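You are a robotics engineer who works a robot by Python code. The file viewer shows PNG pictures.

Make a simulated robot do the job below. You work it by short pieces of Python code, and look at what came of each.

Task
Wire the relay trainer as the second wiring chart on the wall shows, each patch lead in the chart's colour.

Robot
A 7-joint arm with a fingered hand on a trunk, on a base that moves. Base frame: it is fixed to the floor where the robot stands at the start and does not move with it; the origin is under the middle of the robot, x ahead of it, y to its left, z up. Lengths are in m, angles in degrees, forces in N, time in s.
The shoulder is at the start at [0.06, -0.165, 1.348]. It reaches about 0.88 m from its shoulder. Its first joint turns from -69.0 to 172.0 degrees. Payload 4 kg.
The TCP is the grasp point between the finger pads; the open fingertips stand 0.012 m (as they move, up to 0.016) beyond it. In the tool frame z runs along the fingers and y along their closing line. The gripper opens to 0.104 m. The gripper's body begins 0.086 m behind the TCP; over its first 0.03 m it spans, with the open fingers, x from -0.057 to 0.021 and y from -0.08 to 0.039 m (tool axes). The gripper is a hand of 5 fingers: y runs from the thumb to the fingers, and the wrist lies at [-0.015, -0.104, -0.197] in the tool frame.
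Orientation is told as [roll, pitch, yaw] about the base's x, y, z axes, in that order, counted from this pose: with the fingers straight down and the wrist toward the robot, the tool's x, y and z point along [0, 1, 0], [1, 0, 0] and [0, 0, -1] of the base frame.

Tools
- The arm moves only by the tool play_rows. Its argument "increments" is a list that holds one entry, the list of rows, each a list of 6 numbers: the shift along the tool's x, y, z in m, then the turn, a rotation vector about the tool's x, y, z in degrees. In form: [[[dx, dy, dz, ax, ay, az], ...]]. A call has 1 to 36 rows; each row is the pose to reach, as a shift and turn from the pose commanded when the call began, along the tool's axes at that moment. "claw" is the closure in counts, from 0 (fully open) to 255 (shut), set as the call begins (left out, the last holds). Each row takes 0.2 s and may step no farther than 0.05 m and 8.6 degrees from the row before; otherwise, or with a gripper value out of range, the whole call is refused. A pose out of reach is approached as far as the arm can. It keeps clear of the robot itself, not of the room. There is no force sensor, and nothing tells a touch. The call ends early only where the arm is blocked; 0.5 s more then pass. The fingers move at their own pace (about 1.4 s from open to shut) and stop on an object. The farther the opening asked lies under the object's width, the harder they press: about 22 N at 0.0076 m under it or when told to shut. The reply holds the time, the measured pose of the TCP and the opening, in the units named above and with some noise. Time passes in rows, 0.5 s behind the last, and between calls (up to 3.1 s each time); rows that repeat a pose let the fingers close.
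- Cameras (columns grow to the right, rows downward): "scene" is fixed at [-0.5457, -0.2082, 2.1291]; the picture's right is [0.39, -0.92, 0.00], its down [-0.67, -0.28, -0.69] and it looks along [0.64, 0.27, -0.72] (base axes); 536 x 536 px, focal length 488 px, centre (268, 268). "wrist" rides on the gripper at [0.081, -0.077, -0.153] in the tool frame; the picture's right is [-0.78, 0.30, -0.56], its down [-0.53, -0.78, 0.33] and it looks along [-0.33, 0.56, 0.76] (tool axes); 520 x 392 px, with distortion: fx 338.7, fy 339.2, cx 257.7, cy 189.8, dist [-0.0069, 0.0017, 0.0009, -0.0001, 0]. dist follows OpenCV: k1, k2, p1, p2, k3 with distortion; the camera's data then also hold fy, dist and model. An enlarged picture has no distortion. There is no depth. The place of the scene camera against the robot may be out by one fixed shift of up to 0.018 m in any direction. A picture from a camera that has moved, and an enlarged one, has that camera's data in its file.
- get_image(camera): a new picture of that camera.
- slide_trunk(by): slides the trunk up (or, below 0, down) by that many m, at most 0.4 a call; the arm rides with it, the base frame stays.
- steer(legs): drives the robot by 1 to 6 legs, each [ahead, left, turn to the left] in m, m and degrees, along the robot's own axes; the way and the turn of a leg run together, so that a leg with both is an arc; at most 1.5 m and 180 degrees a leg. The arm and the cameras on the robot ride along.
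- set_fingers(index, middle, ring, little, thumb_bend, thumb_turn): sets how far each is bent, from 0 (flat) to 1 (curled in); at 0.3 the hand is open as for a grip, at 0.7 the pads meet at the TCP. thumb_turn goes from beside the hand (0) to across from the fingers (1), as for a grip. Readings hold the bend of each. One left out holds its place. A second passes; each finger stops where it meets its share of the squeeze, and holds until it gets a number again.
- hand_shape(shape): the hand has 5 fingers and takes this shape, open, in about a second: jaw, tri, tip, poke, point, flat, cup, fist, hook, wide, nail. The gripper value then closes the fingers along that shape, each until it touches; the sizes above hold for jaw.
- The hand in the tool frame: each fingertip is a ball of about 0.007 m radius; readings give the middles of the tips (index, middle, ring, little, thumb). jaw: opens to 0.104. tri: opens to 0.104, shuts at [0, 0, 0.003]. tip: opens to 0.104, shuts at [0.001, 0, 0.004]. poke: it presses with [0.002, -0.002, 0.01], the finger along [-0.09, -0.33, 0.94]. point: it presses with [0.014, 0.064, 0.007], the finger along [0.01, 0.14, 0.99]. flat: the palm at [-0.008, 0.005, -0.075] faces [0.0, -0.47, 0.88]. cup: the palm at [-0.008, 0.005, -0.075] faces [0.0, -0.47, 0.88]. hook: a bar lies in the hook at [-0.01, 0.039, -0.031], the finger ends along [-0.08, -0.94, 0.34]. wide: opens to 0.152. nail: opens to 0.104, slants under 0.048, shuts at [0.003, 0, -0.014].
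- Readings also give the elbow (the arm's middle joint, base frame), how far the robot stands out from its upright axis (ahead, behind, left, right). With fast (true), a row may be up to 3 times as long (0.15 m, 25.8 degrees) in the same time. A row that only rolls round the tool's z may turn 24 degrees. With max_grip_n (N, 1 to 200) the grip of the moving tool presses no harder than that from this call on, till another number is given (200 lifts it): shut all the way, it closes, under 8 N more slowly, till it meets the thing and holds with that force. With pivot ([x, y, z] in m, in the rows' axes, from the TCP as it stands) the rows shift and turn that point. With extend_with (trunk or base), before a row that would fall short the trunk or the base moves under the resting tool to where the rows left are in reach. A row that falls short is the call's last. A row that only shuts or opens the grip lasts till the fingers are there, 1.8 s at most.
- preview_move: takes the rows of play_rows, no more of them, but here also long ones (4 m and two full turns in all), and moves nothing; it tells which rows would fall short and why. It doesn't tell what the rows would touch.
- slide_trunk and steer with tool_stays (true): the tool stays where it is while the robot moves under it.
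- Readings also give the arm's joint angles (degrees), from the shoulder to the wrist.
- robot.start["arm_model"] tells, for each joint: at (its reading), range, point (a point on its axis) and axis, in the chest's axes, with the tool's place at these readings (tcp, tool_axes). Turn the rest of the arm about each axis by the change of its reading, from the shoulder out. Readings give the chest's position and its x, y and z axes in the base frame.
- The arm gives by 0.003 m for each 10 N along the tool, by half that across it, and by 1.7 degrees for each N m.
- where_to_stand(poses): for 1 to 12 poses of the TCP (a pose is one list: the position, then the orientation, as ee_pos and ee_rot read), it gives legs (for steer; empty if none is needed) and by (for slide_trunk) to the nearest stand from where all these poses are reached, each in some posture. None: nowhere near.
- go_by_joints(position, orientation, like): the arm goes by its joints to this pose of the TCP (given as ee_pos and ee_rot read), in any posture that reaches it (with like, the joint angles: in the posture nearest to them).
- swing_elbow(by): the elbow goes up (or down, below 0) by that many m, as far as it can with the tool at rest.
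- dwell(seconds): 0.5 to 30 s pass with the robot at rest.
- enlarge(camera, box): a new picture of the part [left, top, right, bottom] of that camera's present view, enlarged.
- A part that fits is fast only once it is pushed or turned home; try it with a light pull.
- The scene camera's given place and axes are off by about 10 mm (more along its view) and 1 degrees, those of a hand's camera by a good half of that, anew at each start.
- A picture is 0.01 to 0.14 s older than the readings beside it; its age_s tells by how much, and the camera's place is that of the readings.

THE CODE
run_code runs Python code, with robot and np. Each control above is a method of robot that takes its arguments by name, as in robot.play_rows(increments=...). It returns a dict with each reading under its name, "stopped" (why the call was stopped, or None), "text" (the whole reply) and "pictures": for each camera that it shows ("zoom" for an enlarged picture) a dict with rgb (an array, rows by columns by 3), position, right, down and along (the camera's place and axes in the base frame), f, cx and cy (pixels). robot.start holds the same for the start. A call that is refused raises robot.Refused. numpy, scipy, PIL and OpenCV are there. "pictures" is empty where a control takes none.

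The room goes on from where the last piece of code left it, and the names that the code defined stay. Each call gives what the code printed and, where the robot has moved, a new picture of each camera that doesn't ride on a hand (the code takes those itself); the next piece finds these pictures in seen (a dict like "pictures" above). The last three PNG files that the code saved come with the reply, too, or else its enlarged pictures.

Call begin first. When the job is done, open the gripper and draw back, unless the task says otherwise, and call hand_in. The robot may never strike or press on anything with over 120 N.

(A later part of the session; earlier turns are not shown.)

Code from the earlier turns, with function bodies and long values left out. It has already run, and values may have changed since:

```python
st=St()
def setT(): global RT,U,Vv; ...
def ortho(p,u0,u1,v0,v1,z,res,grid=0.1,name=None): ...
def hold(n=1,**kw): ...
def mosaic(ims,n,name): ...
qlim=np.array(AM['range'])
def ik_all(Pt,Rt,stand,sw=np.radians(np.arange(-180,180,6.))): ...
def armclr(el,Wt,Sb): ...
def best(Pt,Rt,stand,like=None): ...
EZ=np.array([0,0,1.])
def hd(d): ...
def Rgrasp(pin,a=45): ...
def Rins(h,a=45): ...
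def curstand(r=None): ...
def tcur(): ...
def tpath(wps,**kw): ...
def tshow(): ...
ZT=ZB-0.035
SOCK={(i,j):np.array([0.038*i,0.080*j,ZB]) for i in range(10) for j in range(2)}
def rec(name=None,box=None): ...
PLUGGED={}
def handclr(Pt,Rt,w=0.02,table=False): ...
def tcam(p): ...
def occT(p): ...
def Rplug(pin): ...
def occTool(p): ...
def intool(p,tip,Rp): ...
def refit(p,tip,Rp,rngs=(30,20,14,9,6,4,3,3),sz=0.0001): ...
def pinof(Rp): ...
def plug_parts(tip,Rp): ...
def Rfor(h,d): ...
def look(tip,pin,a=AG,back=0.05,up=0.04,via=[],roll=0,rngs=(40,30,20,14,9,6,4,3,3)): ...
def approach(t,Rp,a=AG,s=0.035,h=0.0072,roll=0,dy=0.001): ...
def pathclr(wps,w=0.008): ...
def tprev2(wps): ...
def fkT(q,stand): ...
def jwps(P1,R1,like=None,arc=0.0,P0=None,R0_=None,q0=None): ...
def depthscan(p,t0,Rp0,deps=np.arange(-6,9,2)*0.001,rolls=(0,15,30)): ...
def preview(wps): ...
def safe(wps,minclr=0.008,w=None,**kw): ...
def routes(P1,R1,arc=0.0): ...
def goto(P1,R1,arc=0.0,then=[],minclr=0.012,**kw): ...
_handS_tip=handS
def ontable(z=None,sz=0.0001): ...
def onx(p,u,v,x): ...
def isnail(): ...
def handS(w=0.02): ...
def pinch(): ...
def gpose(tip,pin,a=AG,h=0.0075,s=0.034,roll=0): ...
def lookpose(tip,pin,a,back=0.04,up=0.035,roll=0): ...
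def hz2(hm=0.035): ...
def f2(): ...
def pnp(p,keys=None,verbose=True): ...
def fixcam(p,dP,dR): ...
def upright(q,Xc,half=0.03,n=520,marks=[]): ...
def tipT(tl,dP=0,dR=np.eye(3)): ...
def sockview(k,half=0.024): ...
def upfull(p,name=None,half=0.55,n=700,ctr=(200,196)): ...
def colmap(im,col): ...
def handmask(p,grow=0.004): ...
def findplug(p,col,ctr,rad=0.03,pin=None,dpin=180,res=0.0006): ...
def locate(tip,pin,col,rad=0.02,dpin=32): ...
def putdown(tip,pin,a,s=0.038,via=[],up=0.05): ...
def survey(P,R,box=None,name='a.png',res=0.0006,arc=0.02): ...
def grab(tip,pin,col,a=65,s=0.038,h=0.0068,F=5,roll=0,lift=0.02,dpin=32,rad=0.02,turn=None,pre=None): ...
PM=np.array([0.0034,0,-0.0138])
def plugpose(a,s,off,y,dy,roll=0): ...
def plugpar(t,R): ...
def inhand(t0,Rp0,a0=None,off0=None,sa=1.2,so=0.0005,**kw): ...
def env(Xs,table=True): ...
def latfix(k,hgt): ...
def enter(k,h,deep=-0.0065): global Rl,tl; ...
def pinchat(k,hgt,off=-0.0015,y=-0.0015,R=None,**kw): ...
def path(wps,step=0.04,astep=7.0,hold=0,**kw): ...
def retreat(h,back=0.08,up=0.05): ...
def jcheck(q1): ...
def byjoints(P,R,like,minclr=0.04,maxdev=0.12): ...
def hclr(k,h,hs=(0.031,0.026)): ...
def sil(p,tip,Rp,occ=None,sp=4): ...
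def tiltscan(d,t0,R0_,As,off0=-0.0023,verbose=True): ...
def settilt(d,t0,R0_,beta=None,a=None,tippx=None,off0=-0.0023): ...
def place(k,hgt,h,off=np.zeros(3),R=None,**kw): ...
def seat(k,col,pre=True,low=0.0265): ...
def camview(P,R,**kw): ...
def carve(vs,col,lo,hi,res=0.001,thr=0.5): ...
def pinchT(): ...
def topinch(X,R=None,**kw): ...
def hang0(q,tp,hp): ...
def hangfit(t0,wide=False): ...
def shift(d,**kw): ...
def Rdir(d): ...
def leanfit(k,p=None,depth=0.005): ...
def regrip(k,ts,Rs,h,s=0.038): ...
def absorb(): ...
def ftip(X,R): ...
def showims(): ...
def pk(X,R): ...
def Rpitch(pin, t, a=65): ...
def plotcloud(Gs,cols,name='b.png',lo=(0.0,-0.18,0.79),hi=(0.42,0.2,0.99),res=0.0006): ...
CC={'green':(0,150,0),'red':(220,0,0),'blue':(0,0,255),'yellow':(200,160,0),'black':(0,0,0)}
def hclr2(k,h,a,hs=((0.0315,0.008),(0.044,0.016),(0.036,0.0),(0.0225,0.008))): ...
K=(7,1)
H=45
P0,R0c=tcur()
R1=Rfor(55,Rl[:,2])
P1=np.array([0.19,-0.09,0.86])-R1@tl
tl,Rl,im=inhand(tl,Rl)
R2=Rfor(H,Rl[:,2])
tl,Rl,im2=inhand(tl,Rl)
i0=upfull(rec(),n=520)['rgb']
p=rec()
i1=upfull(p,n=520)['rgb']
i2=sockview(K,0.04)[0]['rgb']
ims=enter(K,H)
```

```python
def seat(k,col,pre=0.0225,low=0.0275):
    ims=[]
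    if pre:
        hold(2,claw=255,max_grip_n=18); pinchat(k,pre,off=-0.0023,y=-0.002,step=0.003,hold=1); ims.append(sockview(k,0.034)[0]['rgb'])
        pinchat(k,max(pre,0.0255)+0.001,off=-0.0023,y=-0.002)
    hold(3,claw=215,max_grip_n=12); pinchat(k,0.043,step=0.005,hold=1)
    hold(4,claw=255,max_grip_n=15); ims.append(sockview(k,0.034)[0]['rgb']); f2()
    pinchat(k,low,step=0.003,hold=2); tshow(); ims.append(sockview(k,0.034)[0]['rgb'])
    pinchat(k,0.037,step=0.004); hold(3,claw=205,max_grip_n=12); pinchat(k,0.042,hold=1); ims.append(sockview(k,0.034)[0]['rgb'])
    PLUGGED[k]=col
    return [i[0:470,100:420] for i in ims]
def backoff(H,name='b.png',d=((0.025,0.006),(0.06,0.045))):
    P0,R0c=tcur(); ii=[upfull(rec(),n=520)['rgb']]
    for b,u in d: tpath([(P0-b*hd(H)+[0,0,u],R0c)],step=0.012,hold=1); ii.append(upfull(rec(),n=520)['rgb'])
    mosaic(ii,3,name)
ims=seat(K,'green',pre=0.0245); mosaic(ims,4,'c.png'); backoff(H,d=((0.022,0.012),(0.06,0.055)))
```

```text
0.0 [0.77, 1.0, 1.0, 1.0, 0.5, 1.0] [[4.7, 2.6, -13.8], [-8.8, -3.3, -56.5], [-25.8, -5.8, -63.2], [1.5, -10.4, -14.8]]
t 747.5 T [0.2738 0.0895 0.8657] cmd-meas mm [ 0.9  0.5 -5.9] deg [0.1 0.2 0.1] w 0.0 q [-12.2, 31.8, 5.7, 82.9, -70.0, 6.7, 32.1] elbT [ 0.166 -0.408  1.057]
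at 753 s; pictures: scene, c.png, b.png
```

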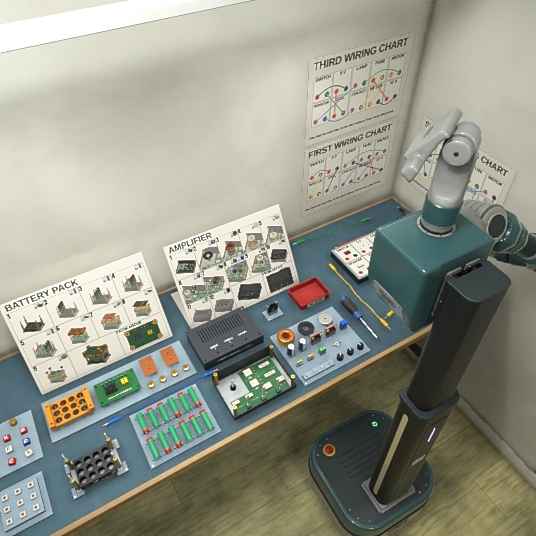

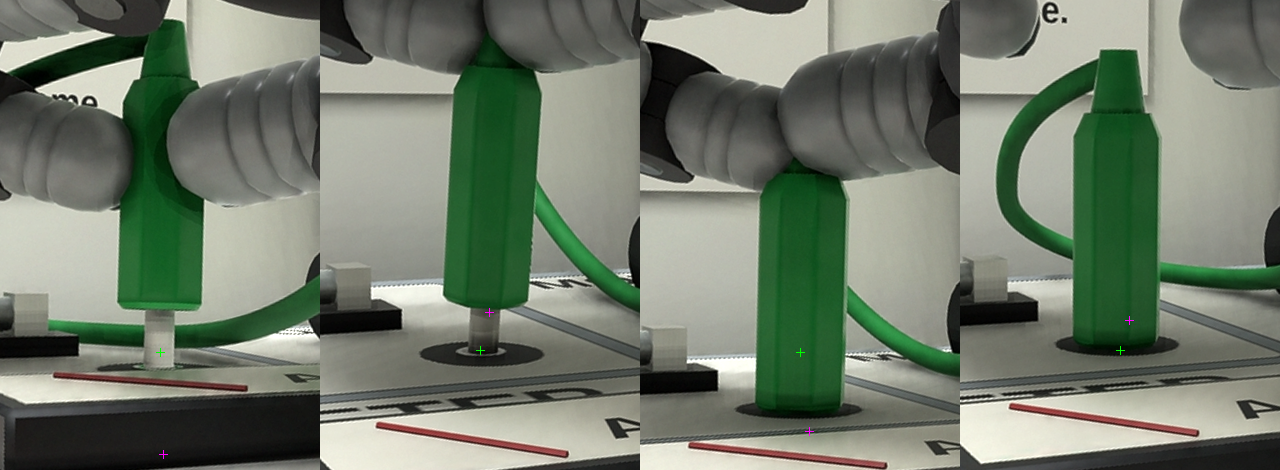

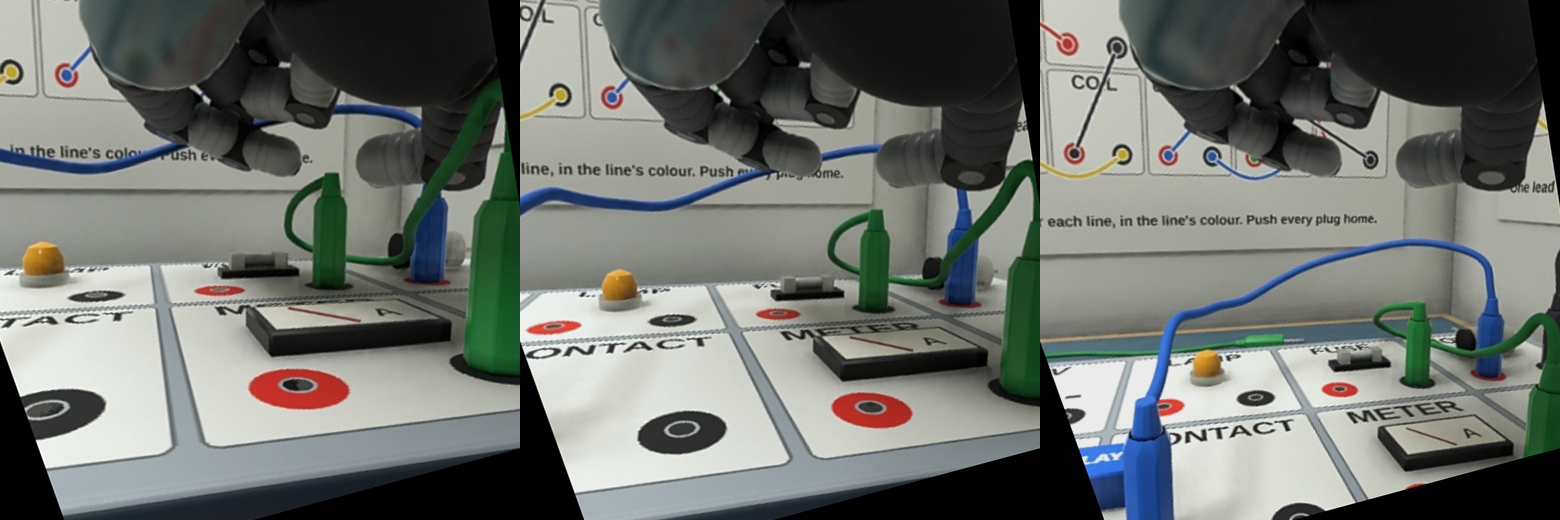

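```python
def seqcheck(order,a=65):
    keep=dict(PLUGGED)
    for k in order:
        r=[(h,hclr2(k,h,a,((0.0315,0.008),(0.044,0.016),(0.036,0.0),(0.027,0.008))).min()) for h in range(10,125,5)]
        b=max(r,key=lambda x:x[1]); print(k,'best',b[0],float(b[1]),'ok>4:',[h for h,c in r if c>4]); PLUGGED[k]='x'
    PLUGGED.clear(); PLUGGED.update(keep)
seqcheck([(5,0),(6,1),(6,0),(3,0),(5,1),(4,1),(2,1),(3,1),(1,1),(2,0),(0,0),(1,0),(0,1)]); print()
seqcheck([(6,1),(6,0),(5,1),(5,0),(4,1),(3,1),(3,0),(2,1),(1,1),(2,0),(1,0),(0,1),(0,0)])
```

```text
(5, 0) best 10 12.6 ok>4: [10, 15, 20, 25, 30, 35, 110, 115, 120]
(6, 1) best 25 10.4 ok>4: [20, 25, 30, 35, 40, 45, 50, 55, 60, 65, 70]
(6, 0) best 40 3.6 ok>4: []
(3, 0) best 40 16.2 ok>4: [10, 15, 20, 25, 30, 35, 40, 45, 50, 55, 60, 65, 70]
(5, 1) best 55 6.6 ok>4: [40, 45, 50, 55, 60, 65, 70]
(4, 1) best 30 12.8 ok>4: [20, 25, 30, 35, 40, 45, 50, 55, 60, 65, 70]
(2, 1) best 60 18.8 ok>4: [10, 15, 20, 25, 30, 35, 40, 45, 50, 55, 60, 65, 70, 75, 80, 85, 90, 95, 100, 105]
(3, 1) best 25 8.6 ok>4: [20, 25, 30, 35]
(1, 1) best 55 11.7 ok>4: [25, 30, 35, 40, 45, 50, 55, 60, 65, 70]
(2, 0) best 15 18.3 ok>4: [10, 15, 20, 25, 30, 35, 40, 45, 50, 55, 60, 65, 70]
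(0, 0) best 45 20.0 ok>4: [40, 45, 50, 55, 60, 65, 70, 75, 80, 85, 90, 95, 100, 105, 110, 115, 120]
(1, 0) best 25 9.7 ok>4: [25, 30, 35]
(0, 1) best 40 11.1 ok>4: [40, 45, 50, 55, 60, 65, 70]

(6, 1) best 55 11.7 ok>4: [20, 25, 30, 35, 40, 45, 50, 55, 60, 65, 70]
(6, 0) best 55 10.3 ok>4: [45, 50, 55, 60, 65, 70]
(5, 1) best 60 8.4 ok>4: [40, 45, 50, 55, 60, 65, 70]
(5, 0) best 10 12.6 ok>4: [10, 15, 20, 25, 30, 35]
(4, 1) best 30 12.8 ok>4: [20, 25, 30, 35, 40, 45, 50, 55, 60, 65, 70]
(3, 1) best 55 10.9 ok>4: [20, 25, 30, 35, 40, 45, 50, 55, 60, 65, 70]
(3, 0) best 40 16.2 ok>4: [10, 15, 20, 25, 30, 35, 40, 45, 50, 55, 60, 65, 70]
(2, 1) best 10 16.3 ok>4: [10, 15, 20, 25, 30, 35, 40, 45, 50, 55, 60, 65, 70]
(1, 1) best 55 11.7 ok>4: [25, 30, 35, 40, 45, 50, 55, 60, 65, 70]
(2, 0) best 15 18.3 ok>4: [10, 15, 20, 25, 30, 35, 40, 45, 50, 55, 60, 65, 70]
(1, 0) best 50 14.0 ok>4: [25, 30, 35, 40, 45, 50, 55, 60, 65, 70]
(0, 1) best 45 16.0 ok>4: [40, 45, 50, 55, 60, 65, 70]
(0, 0) best 45 16.0 ok>4: [40, 45, 50, 55, 60, 65, 70]
at 753 s; pictures: none, as the robot has not moved
```

```python
seqcheck([(6,0),(5,0),(6,1),(3,0),(5,1),(4,1),(3,1),(2,1),(1,1),(2,0),(0,0),(1,0),(0,1)])
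P0,R0c=tcur(); safe([(P0+[-0.02,-0.07,0.04],R0c)],step=0.02)
vs=[camview(*pk((0.29,-0.06,0.97),Rins(20,35)))]
vs.append(camview(*pk((0.31,-0.10,0.93),Rins(0,20))))
vs.append(camview(*pk((0.30,-0.13,0.92),Rins(-50,15))))
mosaic([q['rgb'] for q in vs],3,'a.png'); tshow()
G=carve(vs,'red',(0.27,-0.12,0.80),(0.40,0.04,0.97),res=0.0012); print(len(G)); plotcloud([G],[CC['red']])
```

```text
(6, 0) best 55 10.3 ok>4: [45, 50, 55, 60, 65, 70]
(5, 0) best 10 12.6 ok>4: [10, 15, 20, 25, 30, 35]
(6, 1) best 25 10.4 ok>4: [20, 25, 30, 35, 40, 45, 50, 55, 60, 65, 70]
(3, 0) best 40 16.2 ok>4: [10, 15, 20, 25, 30, 35, 40, 45, 50, 55, 60, 65, 70]
(5, 1) best 55 6.6 ok>4: [40, 45, 50, 55, 60, 65, 70]
(4, 1) best 30 12.8 ok>4: [20, 25, 30, 35, 40, 45, 50, 55, 60, 65, 70]
(3, 1) best 40 9.9 ok>4: [20, 25, 30, 35, 40, 45, 50, 55, 60, 65, 70]
(2, 1) best 10 16.3 ok>4: [10, 15, 20, 25, 30, 35, 40, 45, 50, 55, 60, 65, 70]
(1, 1) best 55 11.7 ok>4: [25, 30, 35, 40, 45, 50, 55, 60, 65, 70]
(2, 0) best 15 18.3 ok>4: [10, 15, 20, 25, 30, 35, 40, 45, 50, 55, 60, 65, 70]
(0, 0) best 45 20.0 ok>4: [40, 45, 50, 55, 60, 65, 70, 75, 80, 85, 90, 95, 100, 105, 110, 115, 120]
(1, 0) best 25 9.7 ok>4: [25, 30, 35]
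(0, 1) best 40 11.1 ok>4: [40, 45, 50, 55, 60, 65, 70]
pnp [(5, 0), (5, 1), (6, 0), (6, 1)] d mm [-2.5  0.1 -0. ] deg [-0.15  0.11 -0.07] res 0.06
pnp [(6, 0)] d mm [-2.1  0.1 -0.1] deg [0.   0.12 0.15] res 0.01
pnp: none
t 760.4 T [ 0.3031 -0.138   0.9084] cmd-meas mm [ 3.4  2.6 -0.7] deg [0.1 0.1 0.2] w 0.0214 q [-32.1, 35.5, 20.6, 119.5, 2.8, -80.0, 48.0] elbT [ 0.186 -0.499  1.1  ] 
18947
at 760 s; pictures: scene, a.png, b.png
```

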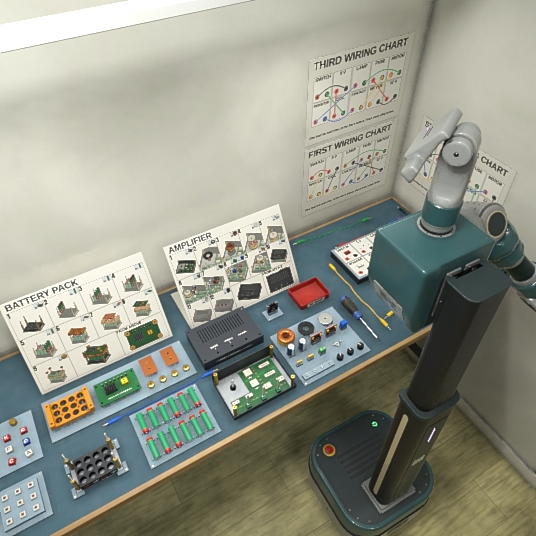

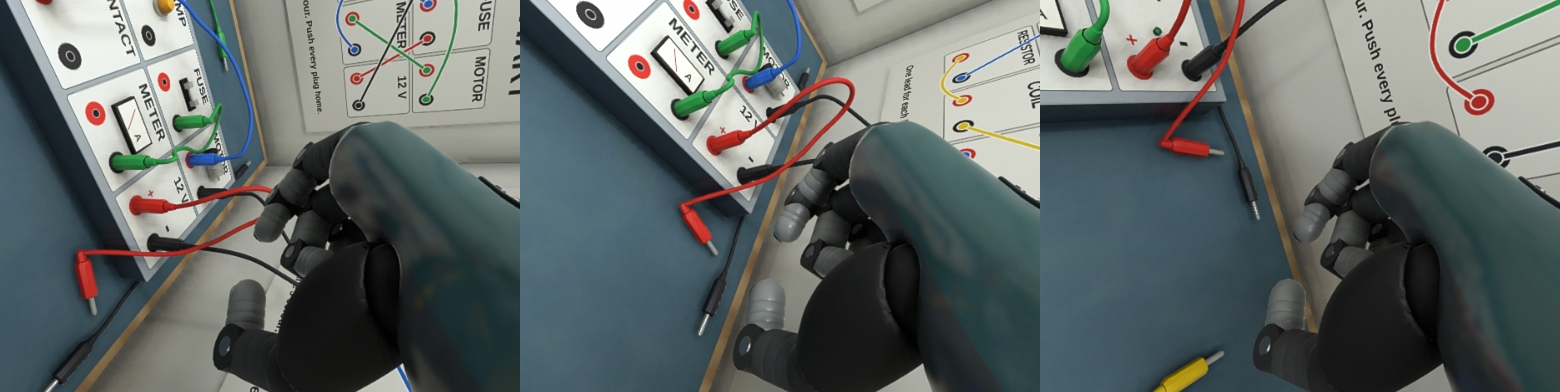

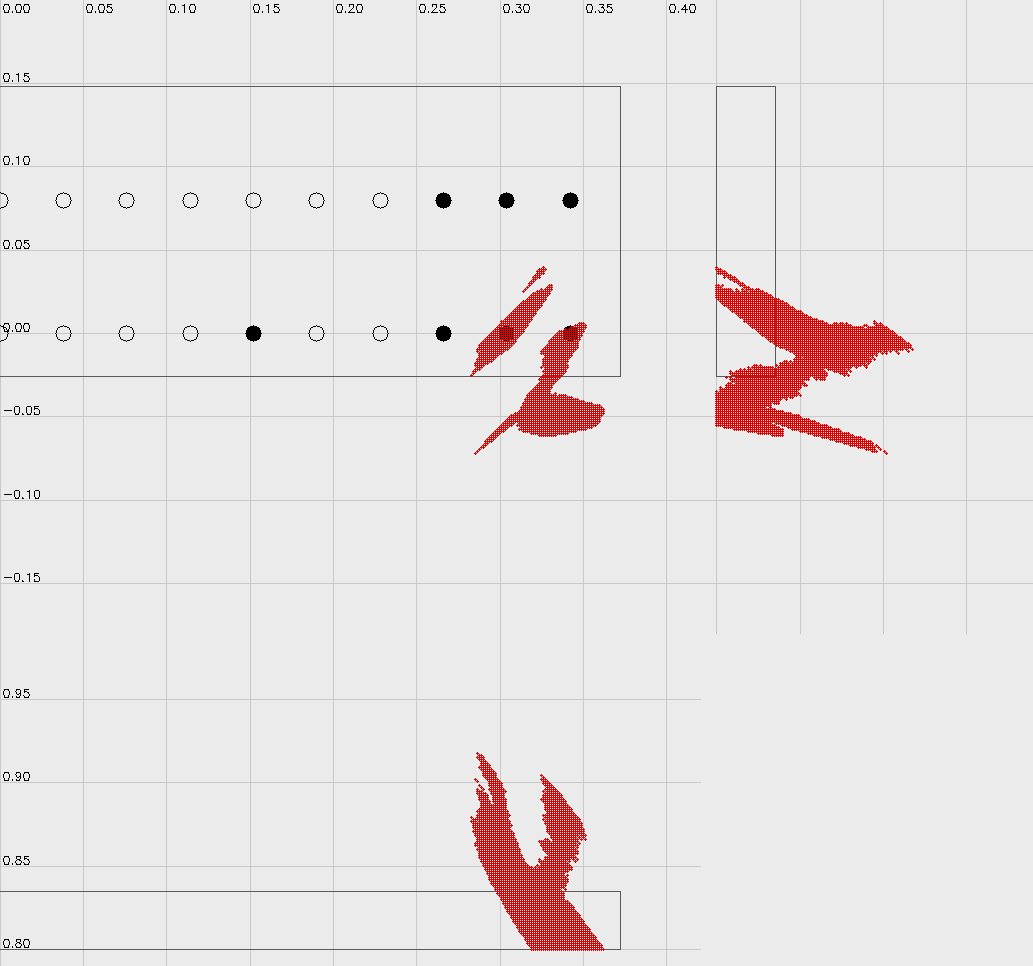

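```python
v2=[camview(*pk((0.27,-0.08,0.92),Rins(-15,55))),camview(*pk((0.305,-0.085,0.925),Rins(60,55)))]
print([q['position'] for q in vs+v2])
mosaic([q['rgb'] for q in v2],2,'a.png'); tshow()
G=carve(v2+vs[1:],'red',(0.27,-0.12,0.80),(0.40,0.04,0.97),res=0.001); print(len(G)); plotcloud([G],[CC['red']],lo=(0.2,-0.12,0.79),hi=(0.42,0.08,0.99),res=0.0005)
for z in np.arange(0.82,0.90,0.01):
    m=(np.abs(G[:,2]-z)<0.0006)&(G[:,0]>0.315)&(G[:,1]<0.0)
    if m.any(): print(round(z,3),G[m].mean(0),np.ptp(G[m],axis=0))
```

```text
pnp [(6, 0)] d mm [-0.6  0.4 -0.3] deg [0.   0.03 0.03] res 0.0
pnp [(5, 0), (6, 0)] d mm [-1.2  0.6 -0.1] deg [ 0.04 -0.02 -0.01] res 0.05
[array([ 0.1864, -0.1644,  1.0388]), array([ 0.201 , -0.1638,  1.0303]), array([ 0.1887, -0.0939,  1.0294]), array([ 0.1106, -0.103 ,  0.9387]), array([ 0.2858, -0.2441,  0.9441])]
t 765.8 T [ 0.3089 -0.077   0.9207] cmd-meas mm [ 3.4  3.1 -0.5] deg [0.2 0.3 0.3] w 0.0214 q [-45.1, 37.8, 32.4, 100.2, -67.3, 32.3, 38.2] elbT [ 0.199 -0.543  1.146] 
11627
0.82 [ 0.3235 -0.0403  0.82  ] [0.011 0.022 0.   ]
0.83 [ 0.3283 -0.0299  0.83  ] [0.008 0.008 0.   ]
0.84 [ 0.3322 -0.0247  0.84  ] [0.003 0.005 0.   ]
0.85 [ 0.336  -0.0199  0.85  ] [0.007 0.006 0.   ]
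0.86 [ 0.3385 -0.0155  0.86  ] [0.006 0.005 0.   ]
0.87 [ 0.3401 -0.0105  0.87  ] [0.004 0.004 0.   ]
0.88 [ 0.3407 -0.0033  0.88  ] [0.004 0.005 0.   ]
0.89 [ 0.3378 -0.0014  0.89  ] [0.002 0.001 0.   ]
at 766 s; pictures: scene, a.png, b.png
```

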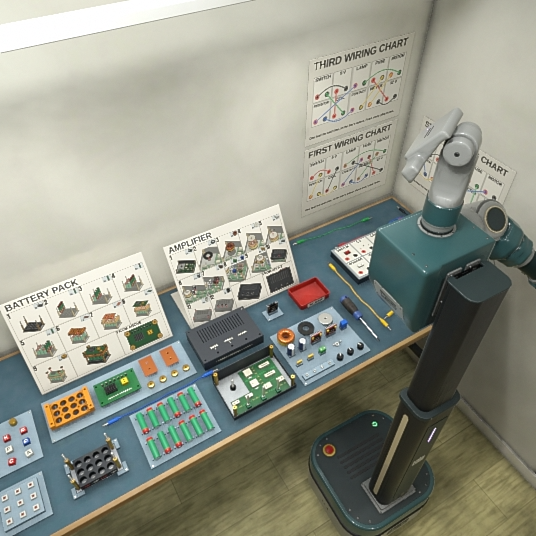

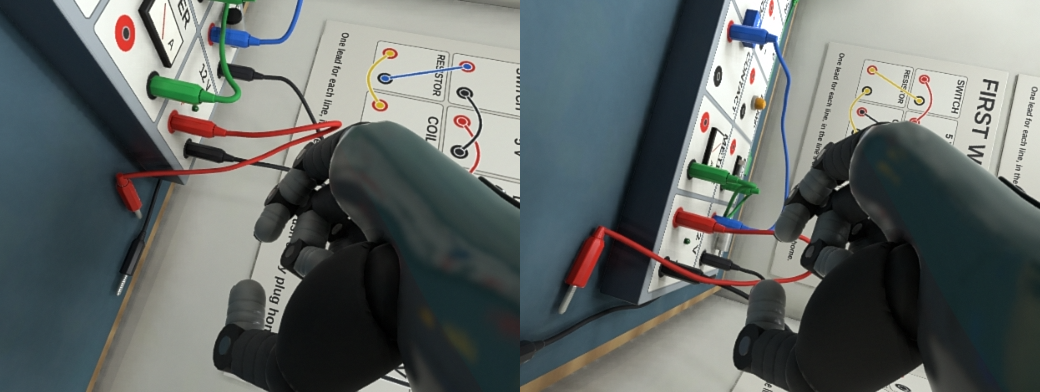

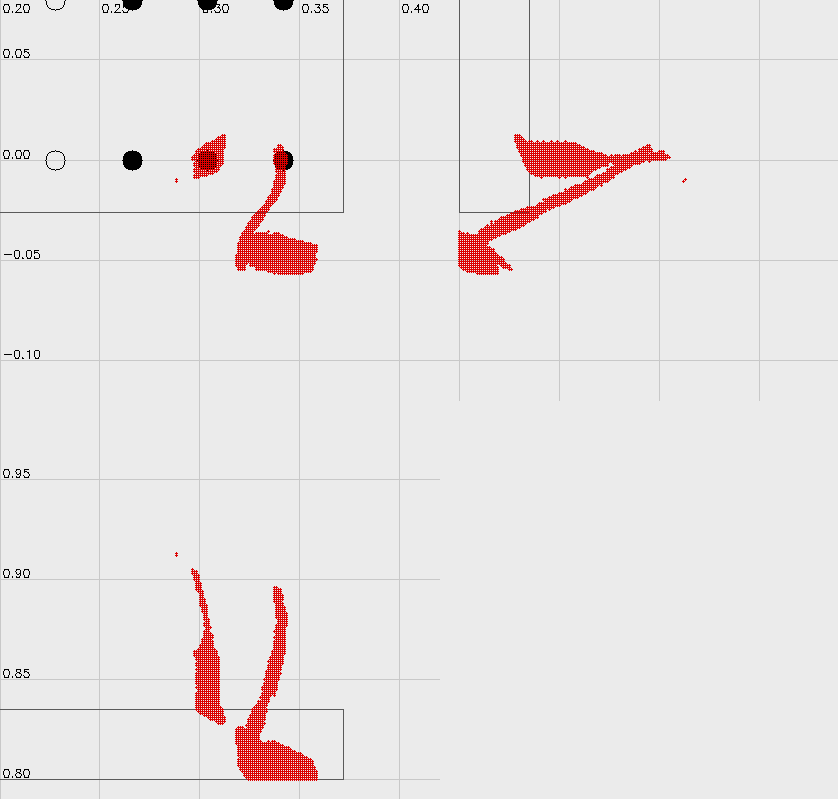

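```python
cl={0.84:(0.3322,-0.0247),0.845:(0.334,-0.0222),0.85:(0.336,-0.0199),0.86:(0.3385,-0.0155),0.87:(0.3401,-0.0105),0.875:(0.3405,-0.007)}
for z,(u,v) in cl.items():
    r=[]
    for h in range(30,100,5):
        for a in (35,45,55):
            R=Rins(h,a); P=np.array([u,v,z])-R@PM; r.append((min(handclr(P,R,0.016).min(),handclr(P,R,0.0).min()),h,a))
    r.sort(reverse=True); print(z,[(round(c*1000,1),h,a) for c,h,a in r[:5]])
```

```text
0.84 [(np.float64(-1.6), 70, 55), (np.float64(-1.6), 65, 55), (np.float64(-3.2), 60, 55), (np.float64(-4.7), 65, 45), (np.float64(-6.2), 55, 55)]
0.845 [(np.float64(-2.4), 70, 55), (np.float64(-3.0), 65, 55), (np.float64(-6.1), 60, 55), (np.float64(-6.1), 65, 45), (np.float64(-8.3), 45, 35)]
0.85 [(np.float64(-3.9), 65, 55), (np.float64(-4.4), 70, 55), (np.float64(-5.9), 65, 45), (np.float64(-5.9), 60, 55), (np.float64(-6.5), 30, 35)]
0.86 [(np.float64(-1.5), 30, 45), (np.float64(-1.6), 30, 35), (np.float64(-1.9), 35, 35), (np.float64(-3.4), 30, 55), (np.float64(-3.5), 35, 45)]
0.87 [(np.float64(-1.0), 50, 35), (np.float64(-1.3), 45, 45), (np.float64(-1.3), 45, 35), (np.float64(-1.8), 40, 55), (np.float64(-1.9), 40, 45)]
0.875 [(np.float64(-0.8), 60, 45), (np.float64(-1.2), 55, 55), (np.float64(-1.2), 55, 45), (np.float64(-1.3), 55, 35), (np.float64(-1.6), 60, 55)]
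at 766 s; pictures: none, as the robot has not moved
```

```python
R=Rgrasp(90,90)
for yaw in (90,80,70):
    R=Rgrasp(yaw,90); w_=ftip((0.361,-0.038,ZT+0.009),R); H_=_handS_tip(0.0); X=w_[0]+H_[:,:3]@R.T; c=env(X,False)-H_[:,3]; print(yaw,np.round(np.sort(c)[:6]*1000,1),H_[np.argsort(c)[:3]],best(*w_,curstand()))
R=Rgrasp(90,90)
ok=goto(np.array([0.27,-0.13,0.92]),R,hold=1,step=0.03); tshow()
if ok:
    st.last=robot.hand_shape(shape='poke'); f2()
    safe([ftip((0.345,-0.075,ZT+0.07),R)],step=0.02,hold=2,minclr=0.003); p=rec('a.png'); print(pnp(p)[0]); print(findplug(p,'red',np.array([0.345,-0.05]),0.02,-10,30))
```

```text
90 [1.4 2.4 3.4 4.4 4.6 4.7] [[ 0.0023 -0.0222 -0.0247  0.0098]
 [ 0.002  -0.0187 -0.015   0.009 ]
 [ 0.0013 -0.015  -0.0089  0.0087]] {'q': array([  57.1334,   68.2296, -108.9594,   80.307 ,   41.213 ,  -59.2157,  134.7684]), 'el': array([ 0.2955, -0.2529,  1.2581]), 'mar': np.float64(37.23155345731135), 'cl': np.float64(0.08153386586140932), 'sc': np.float64(30.0)}
80 [-2.  -0.4  1.2  2.6  2.8  4.4] [[ 0.0023 -0.0222 -0.0247  0.0098]
 [ 0.002  -0.0187 -0.015   0.009 ]
 [ 0.0013 -0.015  -0.0089  0.0087]] {'q': array([  59.7526,   65.7075, -111.2976,   77.3271,   48.5559,  -62.9341,  139.2121]), 'el': array([ 0.2893, -0.2381,  1.2562]), 'mar': np.float64(32.78787751842606), 'cl': np.float64(0.08771823549764929), 'sc': np.float64(30.0)}
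70 [-5.2 -3.2 -0.9  1.2  1.2  3.4] [[ 0.0023 -0.0222 -0.0247  0.0098]
 [ 0.002  -0.0187 -0.015   0.009 ]
 [ 0.0013 -0.015  -0.0089  0.0087]] {'q': array([  53.8364,   64.2365, -100.9306,   73.6277,   52.1844,  -69.1393,  140.784 ]), 'el': array([ 0.2847, -0.2384,  1.2408]), 'mar': np.float64(31.21598458169899), 'cl': np.float64(0.09230303642800108), 'sc': np.float64(30.0)}
 route [ -7.668    0.4     34.9027 120.6855 -24.8287 -91.5878  49.1726] would fall short: row 7 (row 7: joint 3, 5 at its end (1 is at the shoulder); short by 0.002 m and 4.0 degrees
t 773.3 T [ 0.2668 -0.1307  0.9207] cmd-meas mm [ 3.2  0.7 -0.7] deg [ 0.5  0.2 -0.2] w 0.0214 q [-23.1, 79.2, -15.6, 122.6, -150.6, 89.9, -45.9] elbT [ 0.317 -0.382  1.266] 
0.0 [0.69, 0.92, 0.93, 0.93, 1.0, 0.93] [[2.0, 3.9, 4.2], [-9.0, -3.7, -44.7], [-24.7, -7.1, -53.4], [11.7, 0.1, -35.8]]
pnp: none
[0. 0. 0.]
(np.float32(1.1499397), array([ 0.3742, -0.0569,  0.8055]), np.int64(-16))
at 778 s; pictures: scene, a.png
```

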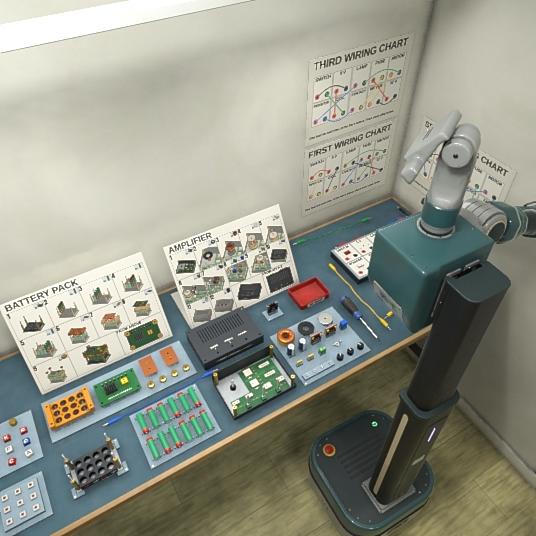

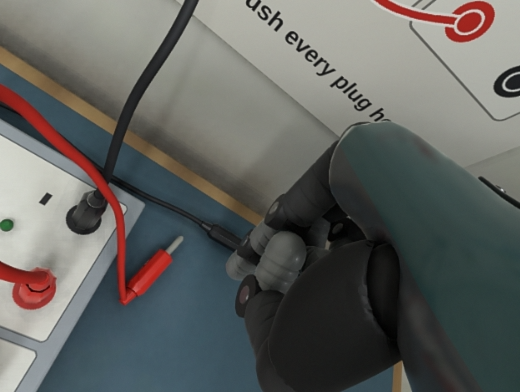

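```python
hold(2); f2(); TIPK=np.array(st.last['fingertips'][0])
R=Rgrasp(92,70); st.dP=np.zeros(3)
wps=[ftip((0.362,-0.045,ZT+0.055),R),ftip((0.363,-0.040,ZT+0.03),R),ftip((0.363,-0.039,ZT+0.009),R)]
print(preview(wps)); tpath(wps,step=0.012,hold=2); tshow(); i0=upfull(rec(),n=500)['rgb']
tpath([ftip((0.348,-0.040,ZT+0.009),R),ftip((0.340,-0.06,ZT+0.009),R)],step=0.006,hold=1); i1=upfull(rec(),n=500)['rgb']
tpath([ftip((0.325,-0.10,ZT+0.009),R)],step=0.006,hold=1); i2=upfull(rec(),n=500)['rgb']
tpath([ftip((0.328,-0.098,ZT+0.03),R),ftip((0.31,-0.14,ZT+0.06),R)],step=0.015,hold=1)
mosaic([i0,i1,i2],3,'c.png'); p=rec('a.png'); ortho(p,0.2,0.42,-0.2,0.02,ZT+0.0055,0.0004,grid=0.02,name='b.png')
```

```text
0.0 [0.71, 0.93, 0.95, 0.96, 1.0, 1.0] [[3.3, -0.8, 3.0], [-9.0, -4.3, -46.3], [-25.0, -6.2, -55.7], [5.7, -2.6, -40.6]]
would fall short: row 3 (row 3: joint 3, 5 at its end (1 is at the shoulder); short by 0.024 m and 0.0 degrees; another posture of the arm reaches the last pose; with extend_with the robot looks for a place from which the rows are in reach)
t: 782.1
ee_pos: [0.9518, -0.2742, 0.8395]
ee_rot: [19.5, 0.0, -34.1]
grip_width: 0.0
shape: poke
bend: [0.71, 0.93, 0.95, 0.96, 1.0, 1.0]
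fingertips: [[0.0033, -0.0008, 0.003], [-0.009, -0.0043, -0.0463], [-0.025, -0.0062, -0.0557], [-0.0374, -0.008, -0.0615], [0.0057, -0.0026, -0.0406]]
joint angles: [81.0, 73.2, -145.2, 94.7, -164.3, 50.2, -6.0]
elbow: [0.7843, -0.4228, 1.3089]
out of reach, approached as far as the arm can: row 6 (row 6: joint 3, 5 at its end (1 is at the shoulder); short by 0.008 m and 0.0 degrees)
joints allow a turn about the tool's z of: [330.0, 0.0]
trunk travel left (down, up): [-0.836, 0.074]
robot x, y, heading: [0.2989, -0.2563, 52.7]
stands out: [0.395, 0.24, 0.24, 0.577]
chest position: [0.3024, -0.2564, 1.343]
chest axes: [[0.6092, 0.793, -0.0013], [-0.793, 0.6092, 0.0042], [0.0041, -0.0015, 1.0]]
Traceback (most recent call last):
  File "code141", line 5, in <module>
    print(preview(wps)); tpath(wps,step=0.012,hold=2); tshow(); i0=upfull(rec(),n=500)['rgb']
                         ~~~~~^^^^^^^^^^^^^^^^^^^^^^^
  File "code16", line 4, in tpath
    def tpath(wps,**kw): return path([(T2W(P),None if R is None else RT@R) for P,R in wps],**kw)
                                ~~~~^^^^^^^^^^^^^^^^^^^^^^^^^^^^^^^^^^^^^^^^^^^^^^^^^^^^^^^^^^^^
  File "code75", line 11, in path
    print(r['text']); resync(r); raise RuntimeError('move stopped or short')
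                                 ^^^^^^^^^^^^^^^^^^^^^^^^^^^^^^^^^^^^^^^^^^^
RuntimeError: move stopped or short
at 782 s; pictures: scene
```

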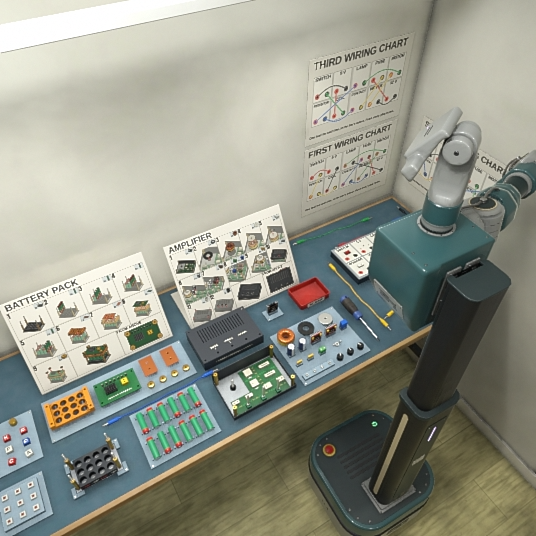

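```python
tshow(); p=rec('a.png'); print(findplug(p,'red',np.array([0.345,-0.05]),0.02,-10,30))
def branches(P,R):
    q,el,Wt,Sb=ik_all(P,R,curstand()); mar=np.minimum(q-qlim[:,0],qlim[:,1]-q).min(1); out=[]
    for sg in (1,-1):
        for s5 in (1,-1):
            m=(np.sign(q[:,5])==sg)&(np.sign(q[:,4])==s5)
            if m.any(): i=np.argmax(np.where(m,mar,-9)); out.append((np.round(q[i]).astype(int).tolist(),int(mar[i])))
    return out
for yaw,a in ((92,70),(92,90),(100,80),(105,90),(92,100)):
    print(yaw,a,branches(*ftip((0.363,-0.039,ZT+0.009),Rgrasp(yaw,a))))
```

```text
t 782.1 T [ 0.3604 -0.0487  0.8395] cmd-meas mm [0. 0. 0.] deg [0. 0. 0.] w 0.0 q [81.0, 73.2, -145.2, 94.7, -164.3, 50.2, -6.0] elbT [ 0.312 -0.267  1.309] 
(np.float32(0.6517885), array([ 0.3598, -0.0577,  0.8055]), np.int64(-20))
92 70 [([-18, 37, 9, 88, 0, -56, 101], 48), ([-15, 30, 17, 88, -3, -56, 91], 50)]
92 90 [([20, -2, 59, 82, 141, 59, -145], 20), ([65, 68, -121, 82, -139, 56, -42], 25), ([23, 68, -64, 82, 31, -65, 123], 48), ([0, 20, 24, 82, -15, -74, 66], 41)]
100 80 [([45, -8, 100, 86, 157, 41, 161], 7), ([74, 69, -139, 86, -157, 44, -23], 7), ([-9, 63, -24, 86, 15, -56, 116], 55), ([-11, 28, 19, 86, -1, -61, 73], 51)]
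105 90 [([57, -5, 112, 84, 145, 32, 146], 17), ([70, 69, -131, 84, -147, 48, -43], 16), ([13, 70, -54, 84, 25, -58, 114], 56), ([-6, 26, 20, 84, -5, -67, 61], 48)]
92 100 [([17, 4, 46, 76, 138, 70, -136], 25), ([60, 64, -112, 76, -131, 64, -57], 33), ([52, 65, -100, 76, 46, -67, 120], 47), ([9, 16, 28, 76, -27, -78, 57], 36)]
at 782 s; pictures: a.png
```

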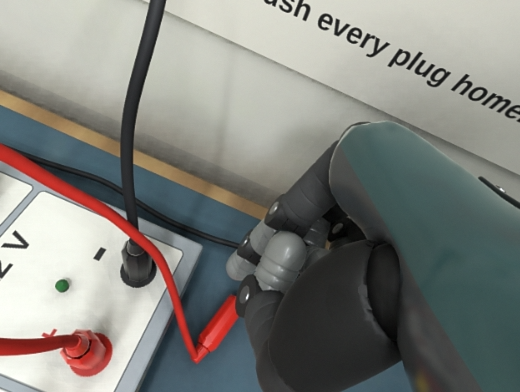

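```python
def fixsync(): st.P=st.P+RT@np.array([0.0019,0.0025,-0.0003]); st.dP=np.zeros(3); st.dR=np.eye(3)
fixsync()
def chk(wps,**kw):
    t=preview(wps)
    if 'every row' not in t: raise RuntimeError(t)
    return tpath(wps,**kw)
R=Rgrasp(93,87)
wps=[ftip((0.362,-0.045,ZT+0.04),R),ftip((0.362,-0.0405,ZT+0.03),R),ftip((0.362,-0.0395,ZT+0.009),R)]
chk(wps,step=0.012,astep=4,hold=2); tshow(); i0=upfull(rec(),n=500)['rgb']
chk([ftip((0.348,-0.040,ZT+0.009),R),ftip((0.340,-0.06,ZT+0.009),R)],step=0.006,hold=1); i1=upfull(rec(),n=500)['rgb']
chk([ftip((0.325,-0.10,ZT+0.009),R)],step=0.006,hold=1); i2=upfull(rec(),n=500)['rgb']
chk([ftip((0.328,-0.098,ZT+0.03),R),ftip((0.315,-0.14,ZT+0.06),R)],step=0.015,hold=1); tshow()
mosaic([i0,i1,i2],3,'c.png'); p=rec('a.png'); ortho(p,0.2,0.42,-0.2,0.02,ZT+0.0055,0.0004,grid=0.02,name='b.png')
```

```text
t 784.3 T [ 0.3612 -0.0446  0.8127] cmd-meas mm [ 1.8  1.7 -0.8] deg [-0.2 -0.1 -0.1] w 0.0 q [75.0, 67.2, -135.5, 86.0, -141.9, 52.8, -32.7] elbT [ 0.298 -0.234  1.289] 
t 790.2 T [ 0.3141 -0.1463  0.8636] cmd-meas mm [ 1.8  2.9 -0.7] deg [-0.2 -0.1 -0.1] w 0.0 q [68.4, 85.9, -125.6, 112.6, -155.8, 66.9, -30.2] elbT [ 0.327 -0.339  1.314]
at 790 s; pictures: scene, c.png, a.png, b.png
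```

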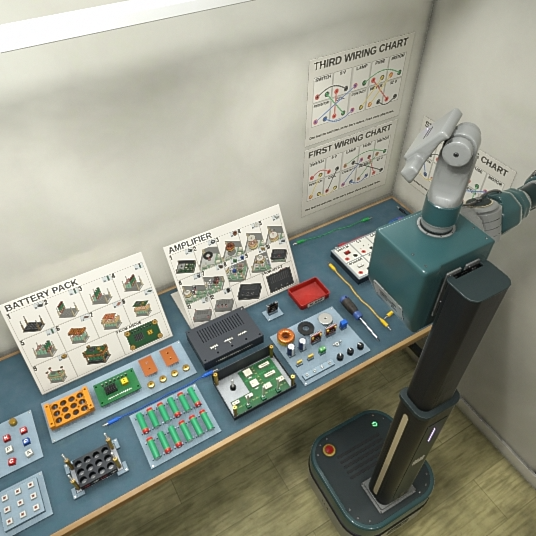

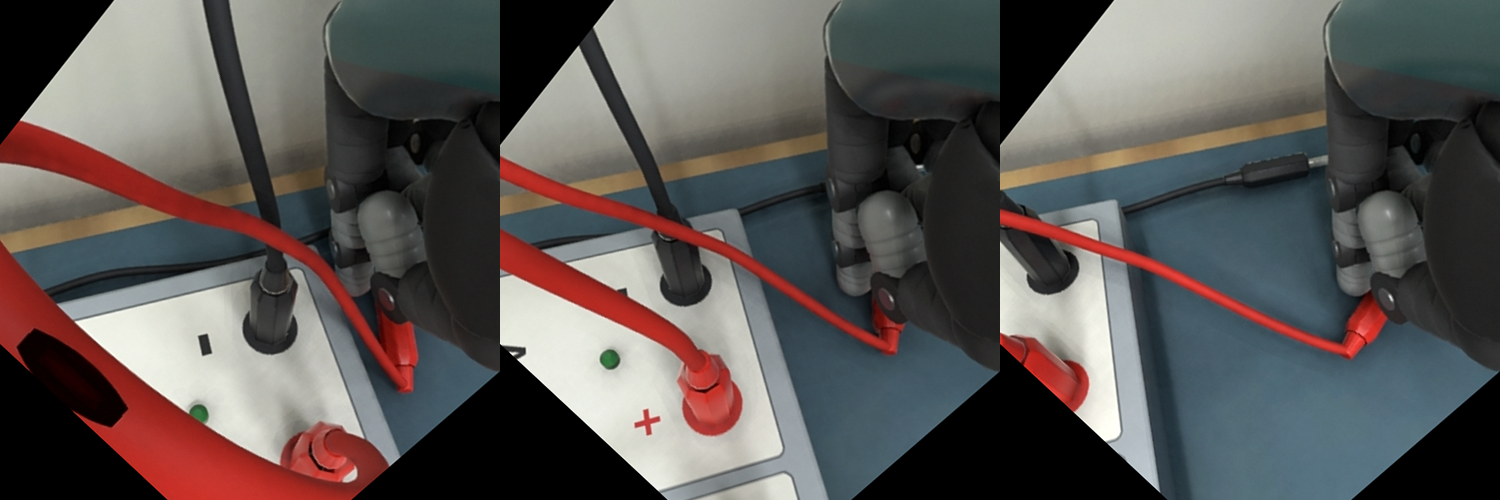

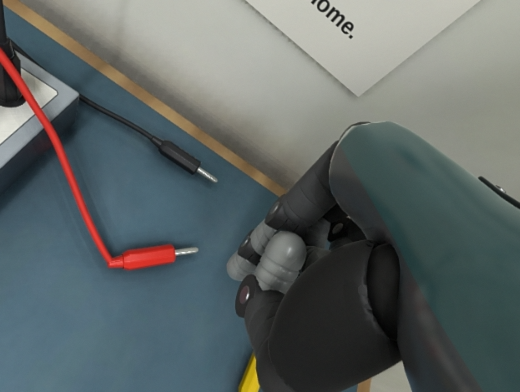

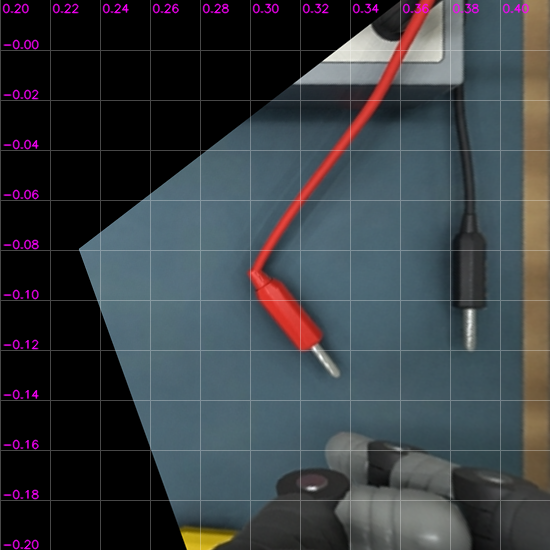

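```python
def gotob(P1,R1,pred,arc=0.0,then=[],minclr=0.012,**kw):
    stand=curstand(); q0=np.array(st.last['joint angles']); P0,R0_=tcur(); P1=np.array(P1,float)
    qs,el,Wt,Sb=ik_all(P1,R1,stand); mar=np.minimum(qs-qlim[:,0],qlim[:,1]-qs).min(1)
    cost=np.abs(qs-q0).sum(1)+6*np.maximum(28-mar,0)+3000*np.maximum(0.03-armclr(el,Wt,Sb),0); tried=[]
    for i in np.argsort(cost):
        q1=qs[i]
        if not pred(q1) or any(np.abs(q1-x).max()<30 for x in tried): continue
        tried.append(q1); n=max(2,int(np.abs(q1-q0).max()/15)+1)
        wps=[(P0+(P1-P0)*s+EZ*arc*np.sin(np.pi*s),fkT(q0+(q1-q0)*s,stand)[1] if s<1 else R1) for s in np.linspace(0,1,n+1)[1:]]+then
        c=pathclr(wps,st.last['grip_width']); txt=preview(wps) if c>=minclr else ''
        if 'every row' in txt: return tpath(wps,**kw)
        print(' route',np.round(q1),round(c,3),txt[:100])
        if len(tried)>5: break
    print('NO ROUTE'); return False
def nail(): st.last=robot.hand_shape(shape='nail'); hold(5,claw=200,max_grip_n=12)
safe([(np.array([0.27,-0.13,0.90]),Rgrasp(93,92))],step=0.02); nail()
tip=np.array([0.335,-0.13,ZT+0.0055]); pin=308
P,R=lookpose(tip,pin,-90,back=0.02,up=0.05); print(P,branches(P,R),branches(*gpose(tip,pin,-90,0.0068,0.031)),branches(*gpose((0.205,-0.15),245,-90,0.0068,0.031)))
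ok=gotob(np.array([0.25,-0.14,0.93]),R,lambda q:q[5]<0 and abs(q[4])<90,step=0.03,hold=1); tshow()
```

```text
[ 0.3416 -0.1385  0.843 ] [([-26, 18, 37, 104, 14, -58, 26], 39), ([60, 0, 123, 104, -11, -62, -86], 22)] [([-6, 77, -50, 96, 4, -45, 120], 47), ([59, -3, 127, 96, -6, -52, -89], 19)] [([-6, -3, 25, 99, 143, 91, -92], 20), ([55, 62, -112, 99, -131, 80, -7], 32), ([3, 56, -43, 99, 27, -97, 151], 17), ([-8, 1, 21, 99, -33, -93, 92], 21)]
 route [  60.   98. -112.  129.   11.  -61.  121.] 0.009 
 route [ 20.  98. -76. 129.  10. -60. 127.] 0.01 
 route [ 101.  105. -147.  129.   12.  -63.  108.] 0.01 
t 808.1 T [ 0.2485 -0.1433  0.9317] cmd-meas mm [ 1.5  3.3 -1.7] deg [-0.2 -0.  -0. ] w 0.0232 q [100.3, 103.7, -148.0, 129.7, 10.5, -63.9, 110.8] elbT [ 0.315 -0.44   1.313]
at 808 s; pictures: scene
```

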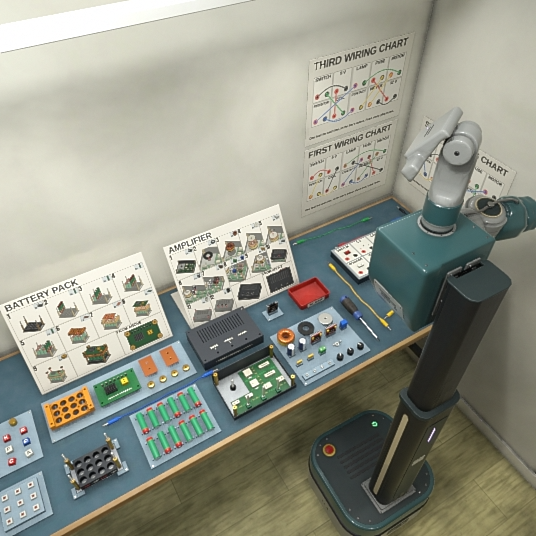

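```python
def elbow(by):
    r=robot.swing_elbow(by=by); st.last=r; print(r['stopped']); tshow()
elbow(-0.15)
P,R=lookpose(tip,pin,-90,back=0.02,up=0.05)
ok=safe([(P+[-0.02,0,0.03],R),(P,R)],hold=2,step=0.025); tshow(); p=rec('a.png')
if ok:
    st.a0=-90; g=grab(tip,pin,'red',a=-90,s=0.031,F=7); showims()
```

```text
None
t 808.6 T [ 0.2486 -0.1432  0.9317] cmd-meas mm [ 1.4  3.2 -1.7] deg [-0.  -0.  -0.1] w 0.0232 q [100.3, 103.7, -148.0, 129.7, 10.5, -63.8, 110.7] elbT [ 0.315 -0.44   1.313] 
t 810.4 T [ 0.3392 -0.1417  0.8441] cmd-meas mm [ 2.4  3.2 -1.1] deg [-0.  -0.  -0.1] w 0.0232 q [84.1, 89.2, -147.6, 105.2, 1.4, -43.4, 133.1] elbT [ 0.324 -0.357  1.325] 
look 1.2 [ 0.3353 -0.1311  0.8056] -51.1 moved 0.5 {'n': 161, 'inl': 0.98, 'med': 0.07}
near [ 0.3338 -0.1294  0.8055] -50.6 {'n': 147, 'inl': 0.93, 'med': 0.07}
inhand a -91.0 s,off,y [32.9  1.9 -2.4] dy 0.033 gap 21.7 sc 0.85 {'n': 109, 'inl': 0.91, 'med': 0.19}
at 818 s; pictures: scene, a.png, c.png
```

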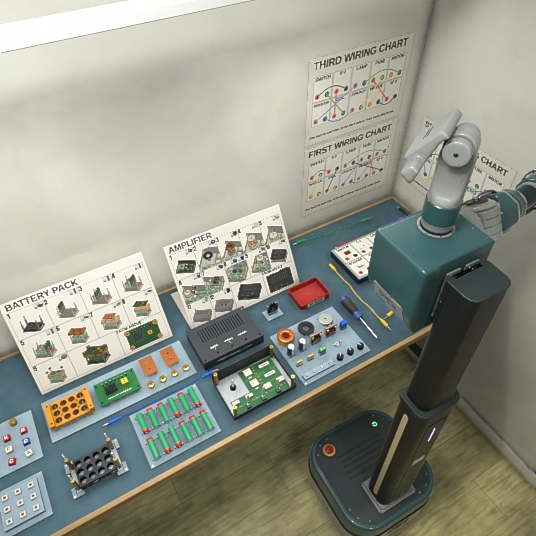

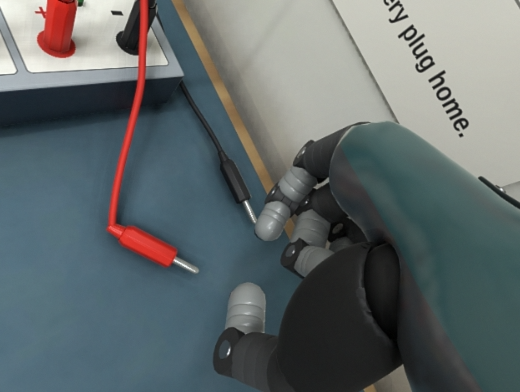

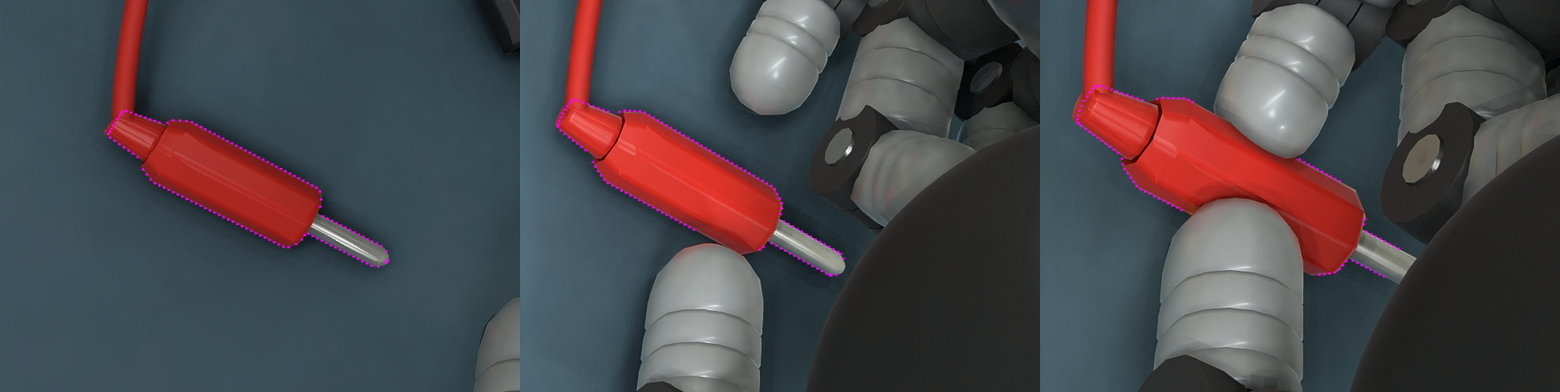

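```python
tl,Rl=g
print(putdown(np.array([0.215,-0.148]),247,-90,s=0.032)); tshow()
shift([-0.01,-0.02,0.02],hold=1); p=rec('b.png'); sc,tip,pin=findplug(p,'red',np.array([0.228,-0.12]),0.025,247,40); print(sc,tip,pin)
P,R=lookpose(tip,pin,65,back=0.025,up=0.045); print(P,branches(P,R))
safe([(np.array([0.2,-0.13,0.90]),tcur()[1])])
ok=goto(np.array([0.2,-0.13,0.93]),R,then=[(P+[0,0,0.03],R),(P,R)],hold=2,minclr=0.008,step=0.03); tshow(); p=rec('a.png')
if ok:
    st.a0=65; g=grab(tip,pin,'red',F=11); showims()
    if g: tl,Rl=g
```

```text
True
t 825.3 T [ 0.2243 -0.1229  0.8456] cmd-meas mm [ 2.1  1.7 -1.6] deg [-0.1  0.   0.1] w 0.0228 q [57.8, 68.5, -109.1, 108.3, 48.0, -85.9, 169.5] elbT [ 0.297 -0.255  1.258] 
1.2103179 [ 0.2129 -0.1484  0.8055] 247
[ 0.2345 -0.0974  0.8382] [([67, 19, 130, 59, 91, 96, 34], 17), ([48, 68, -96, 59, -34, 69, 81], 46), ([21, 64, -50, 59, 122, -78, -90], 37), ([67, 19, 130, 59, -89, -96, -146], 17)]
t 838.2 T [ 0.2326 -0.0995  0.8386] cmd-meas mm [ 1.9  2.1 -0.4] deg [-0.  -0.  -0.1] w 0.0228 q [6.2, 53.1, -13.4, 61.3, 97.5, -90.2, -83.8] elbT [ 0.256 -0.326  1.136] 
look 1.02 [ 0.2144 -0.1463  0.8056] -113.8 moved 0.9 {'n': 143, 'inl': 0.97, 'med': 0.12}
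near [ 0.2147 -0.146   0.8056] -113.9 {'n': 171, 'inl': 0.96, 'med': 0.18}
inhand a 64.3 s,off,y [37.9 -2.4 -3. ] dy -0.033 gap 21.2 sc 0.74 {'n': 175, 'inl': 0.78, 'med': 0.33}
at 845 s; pictures: scene, b.png, a.png, c.png
```

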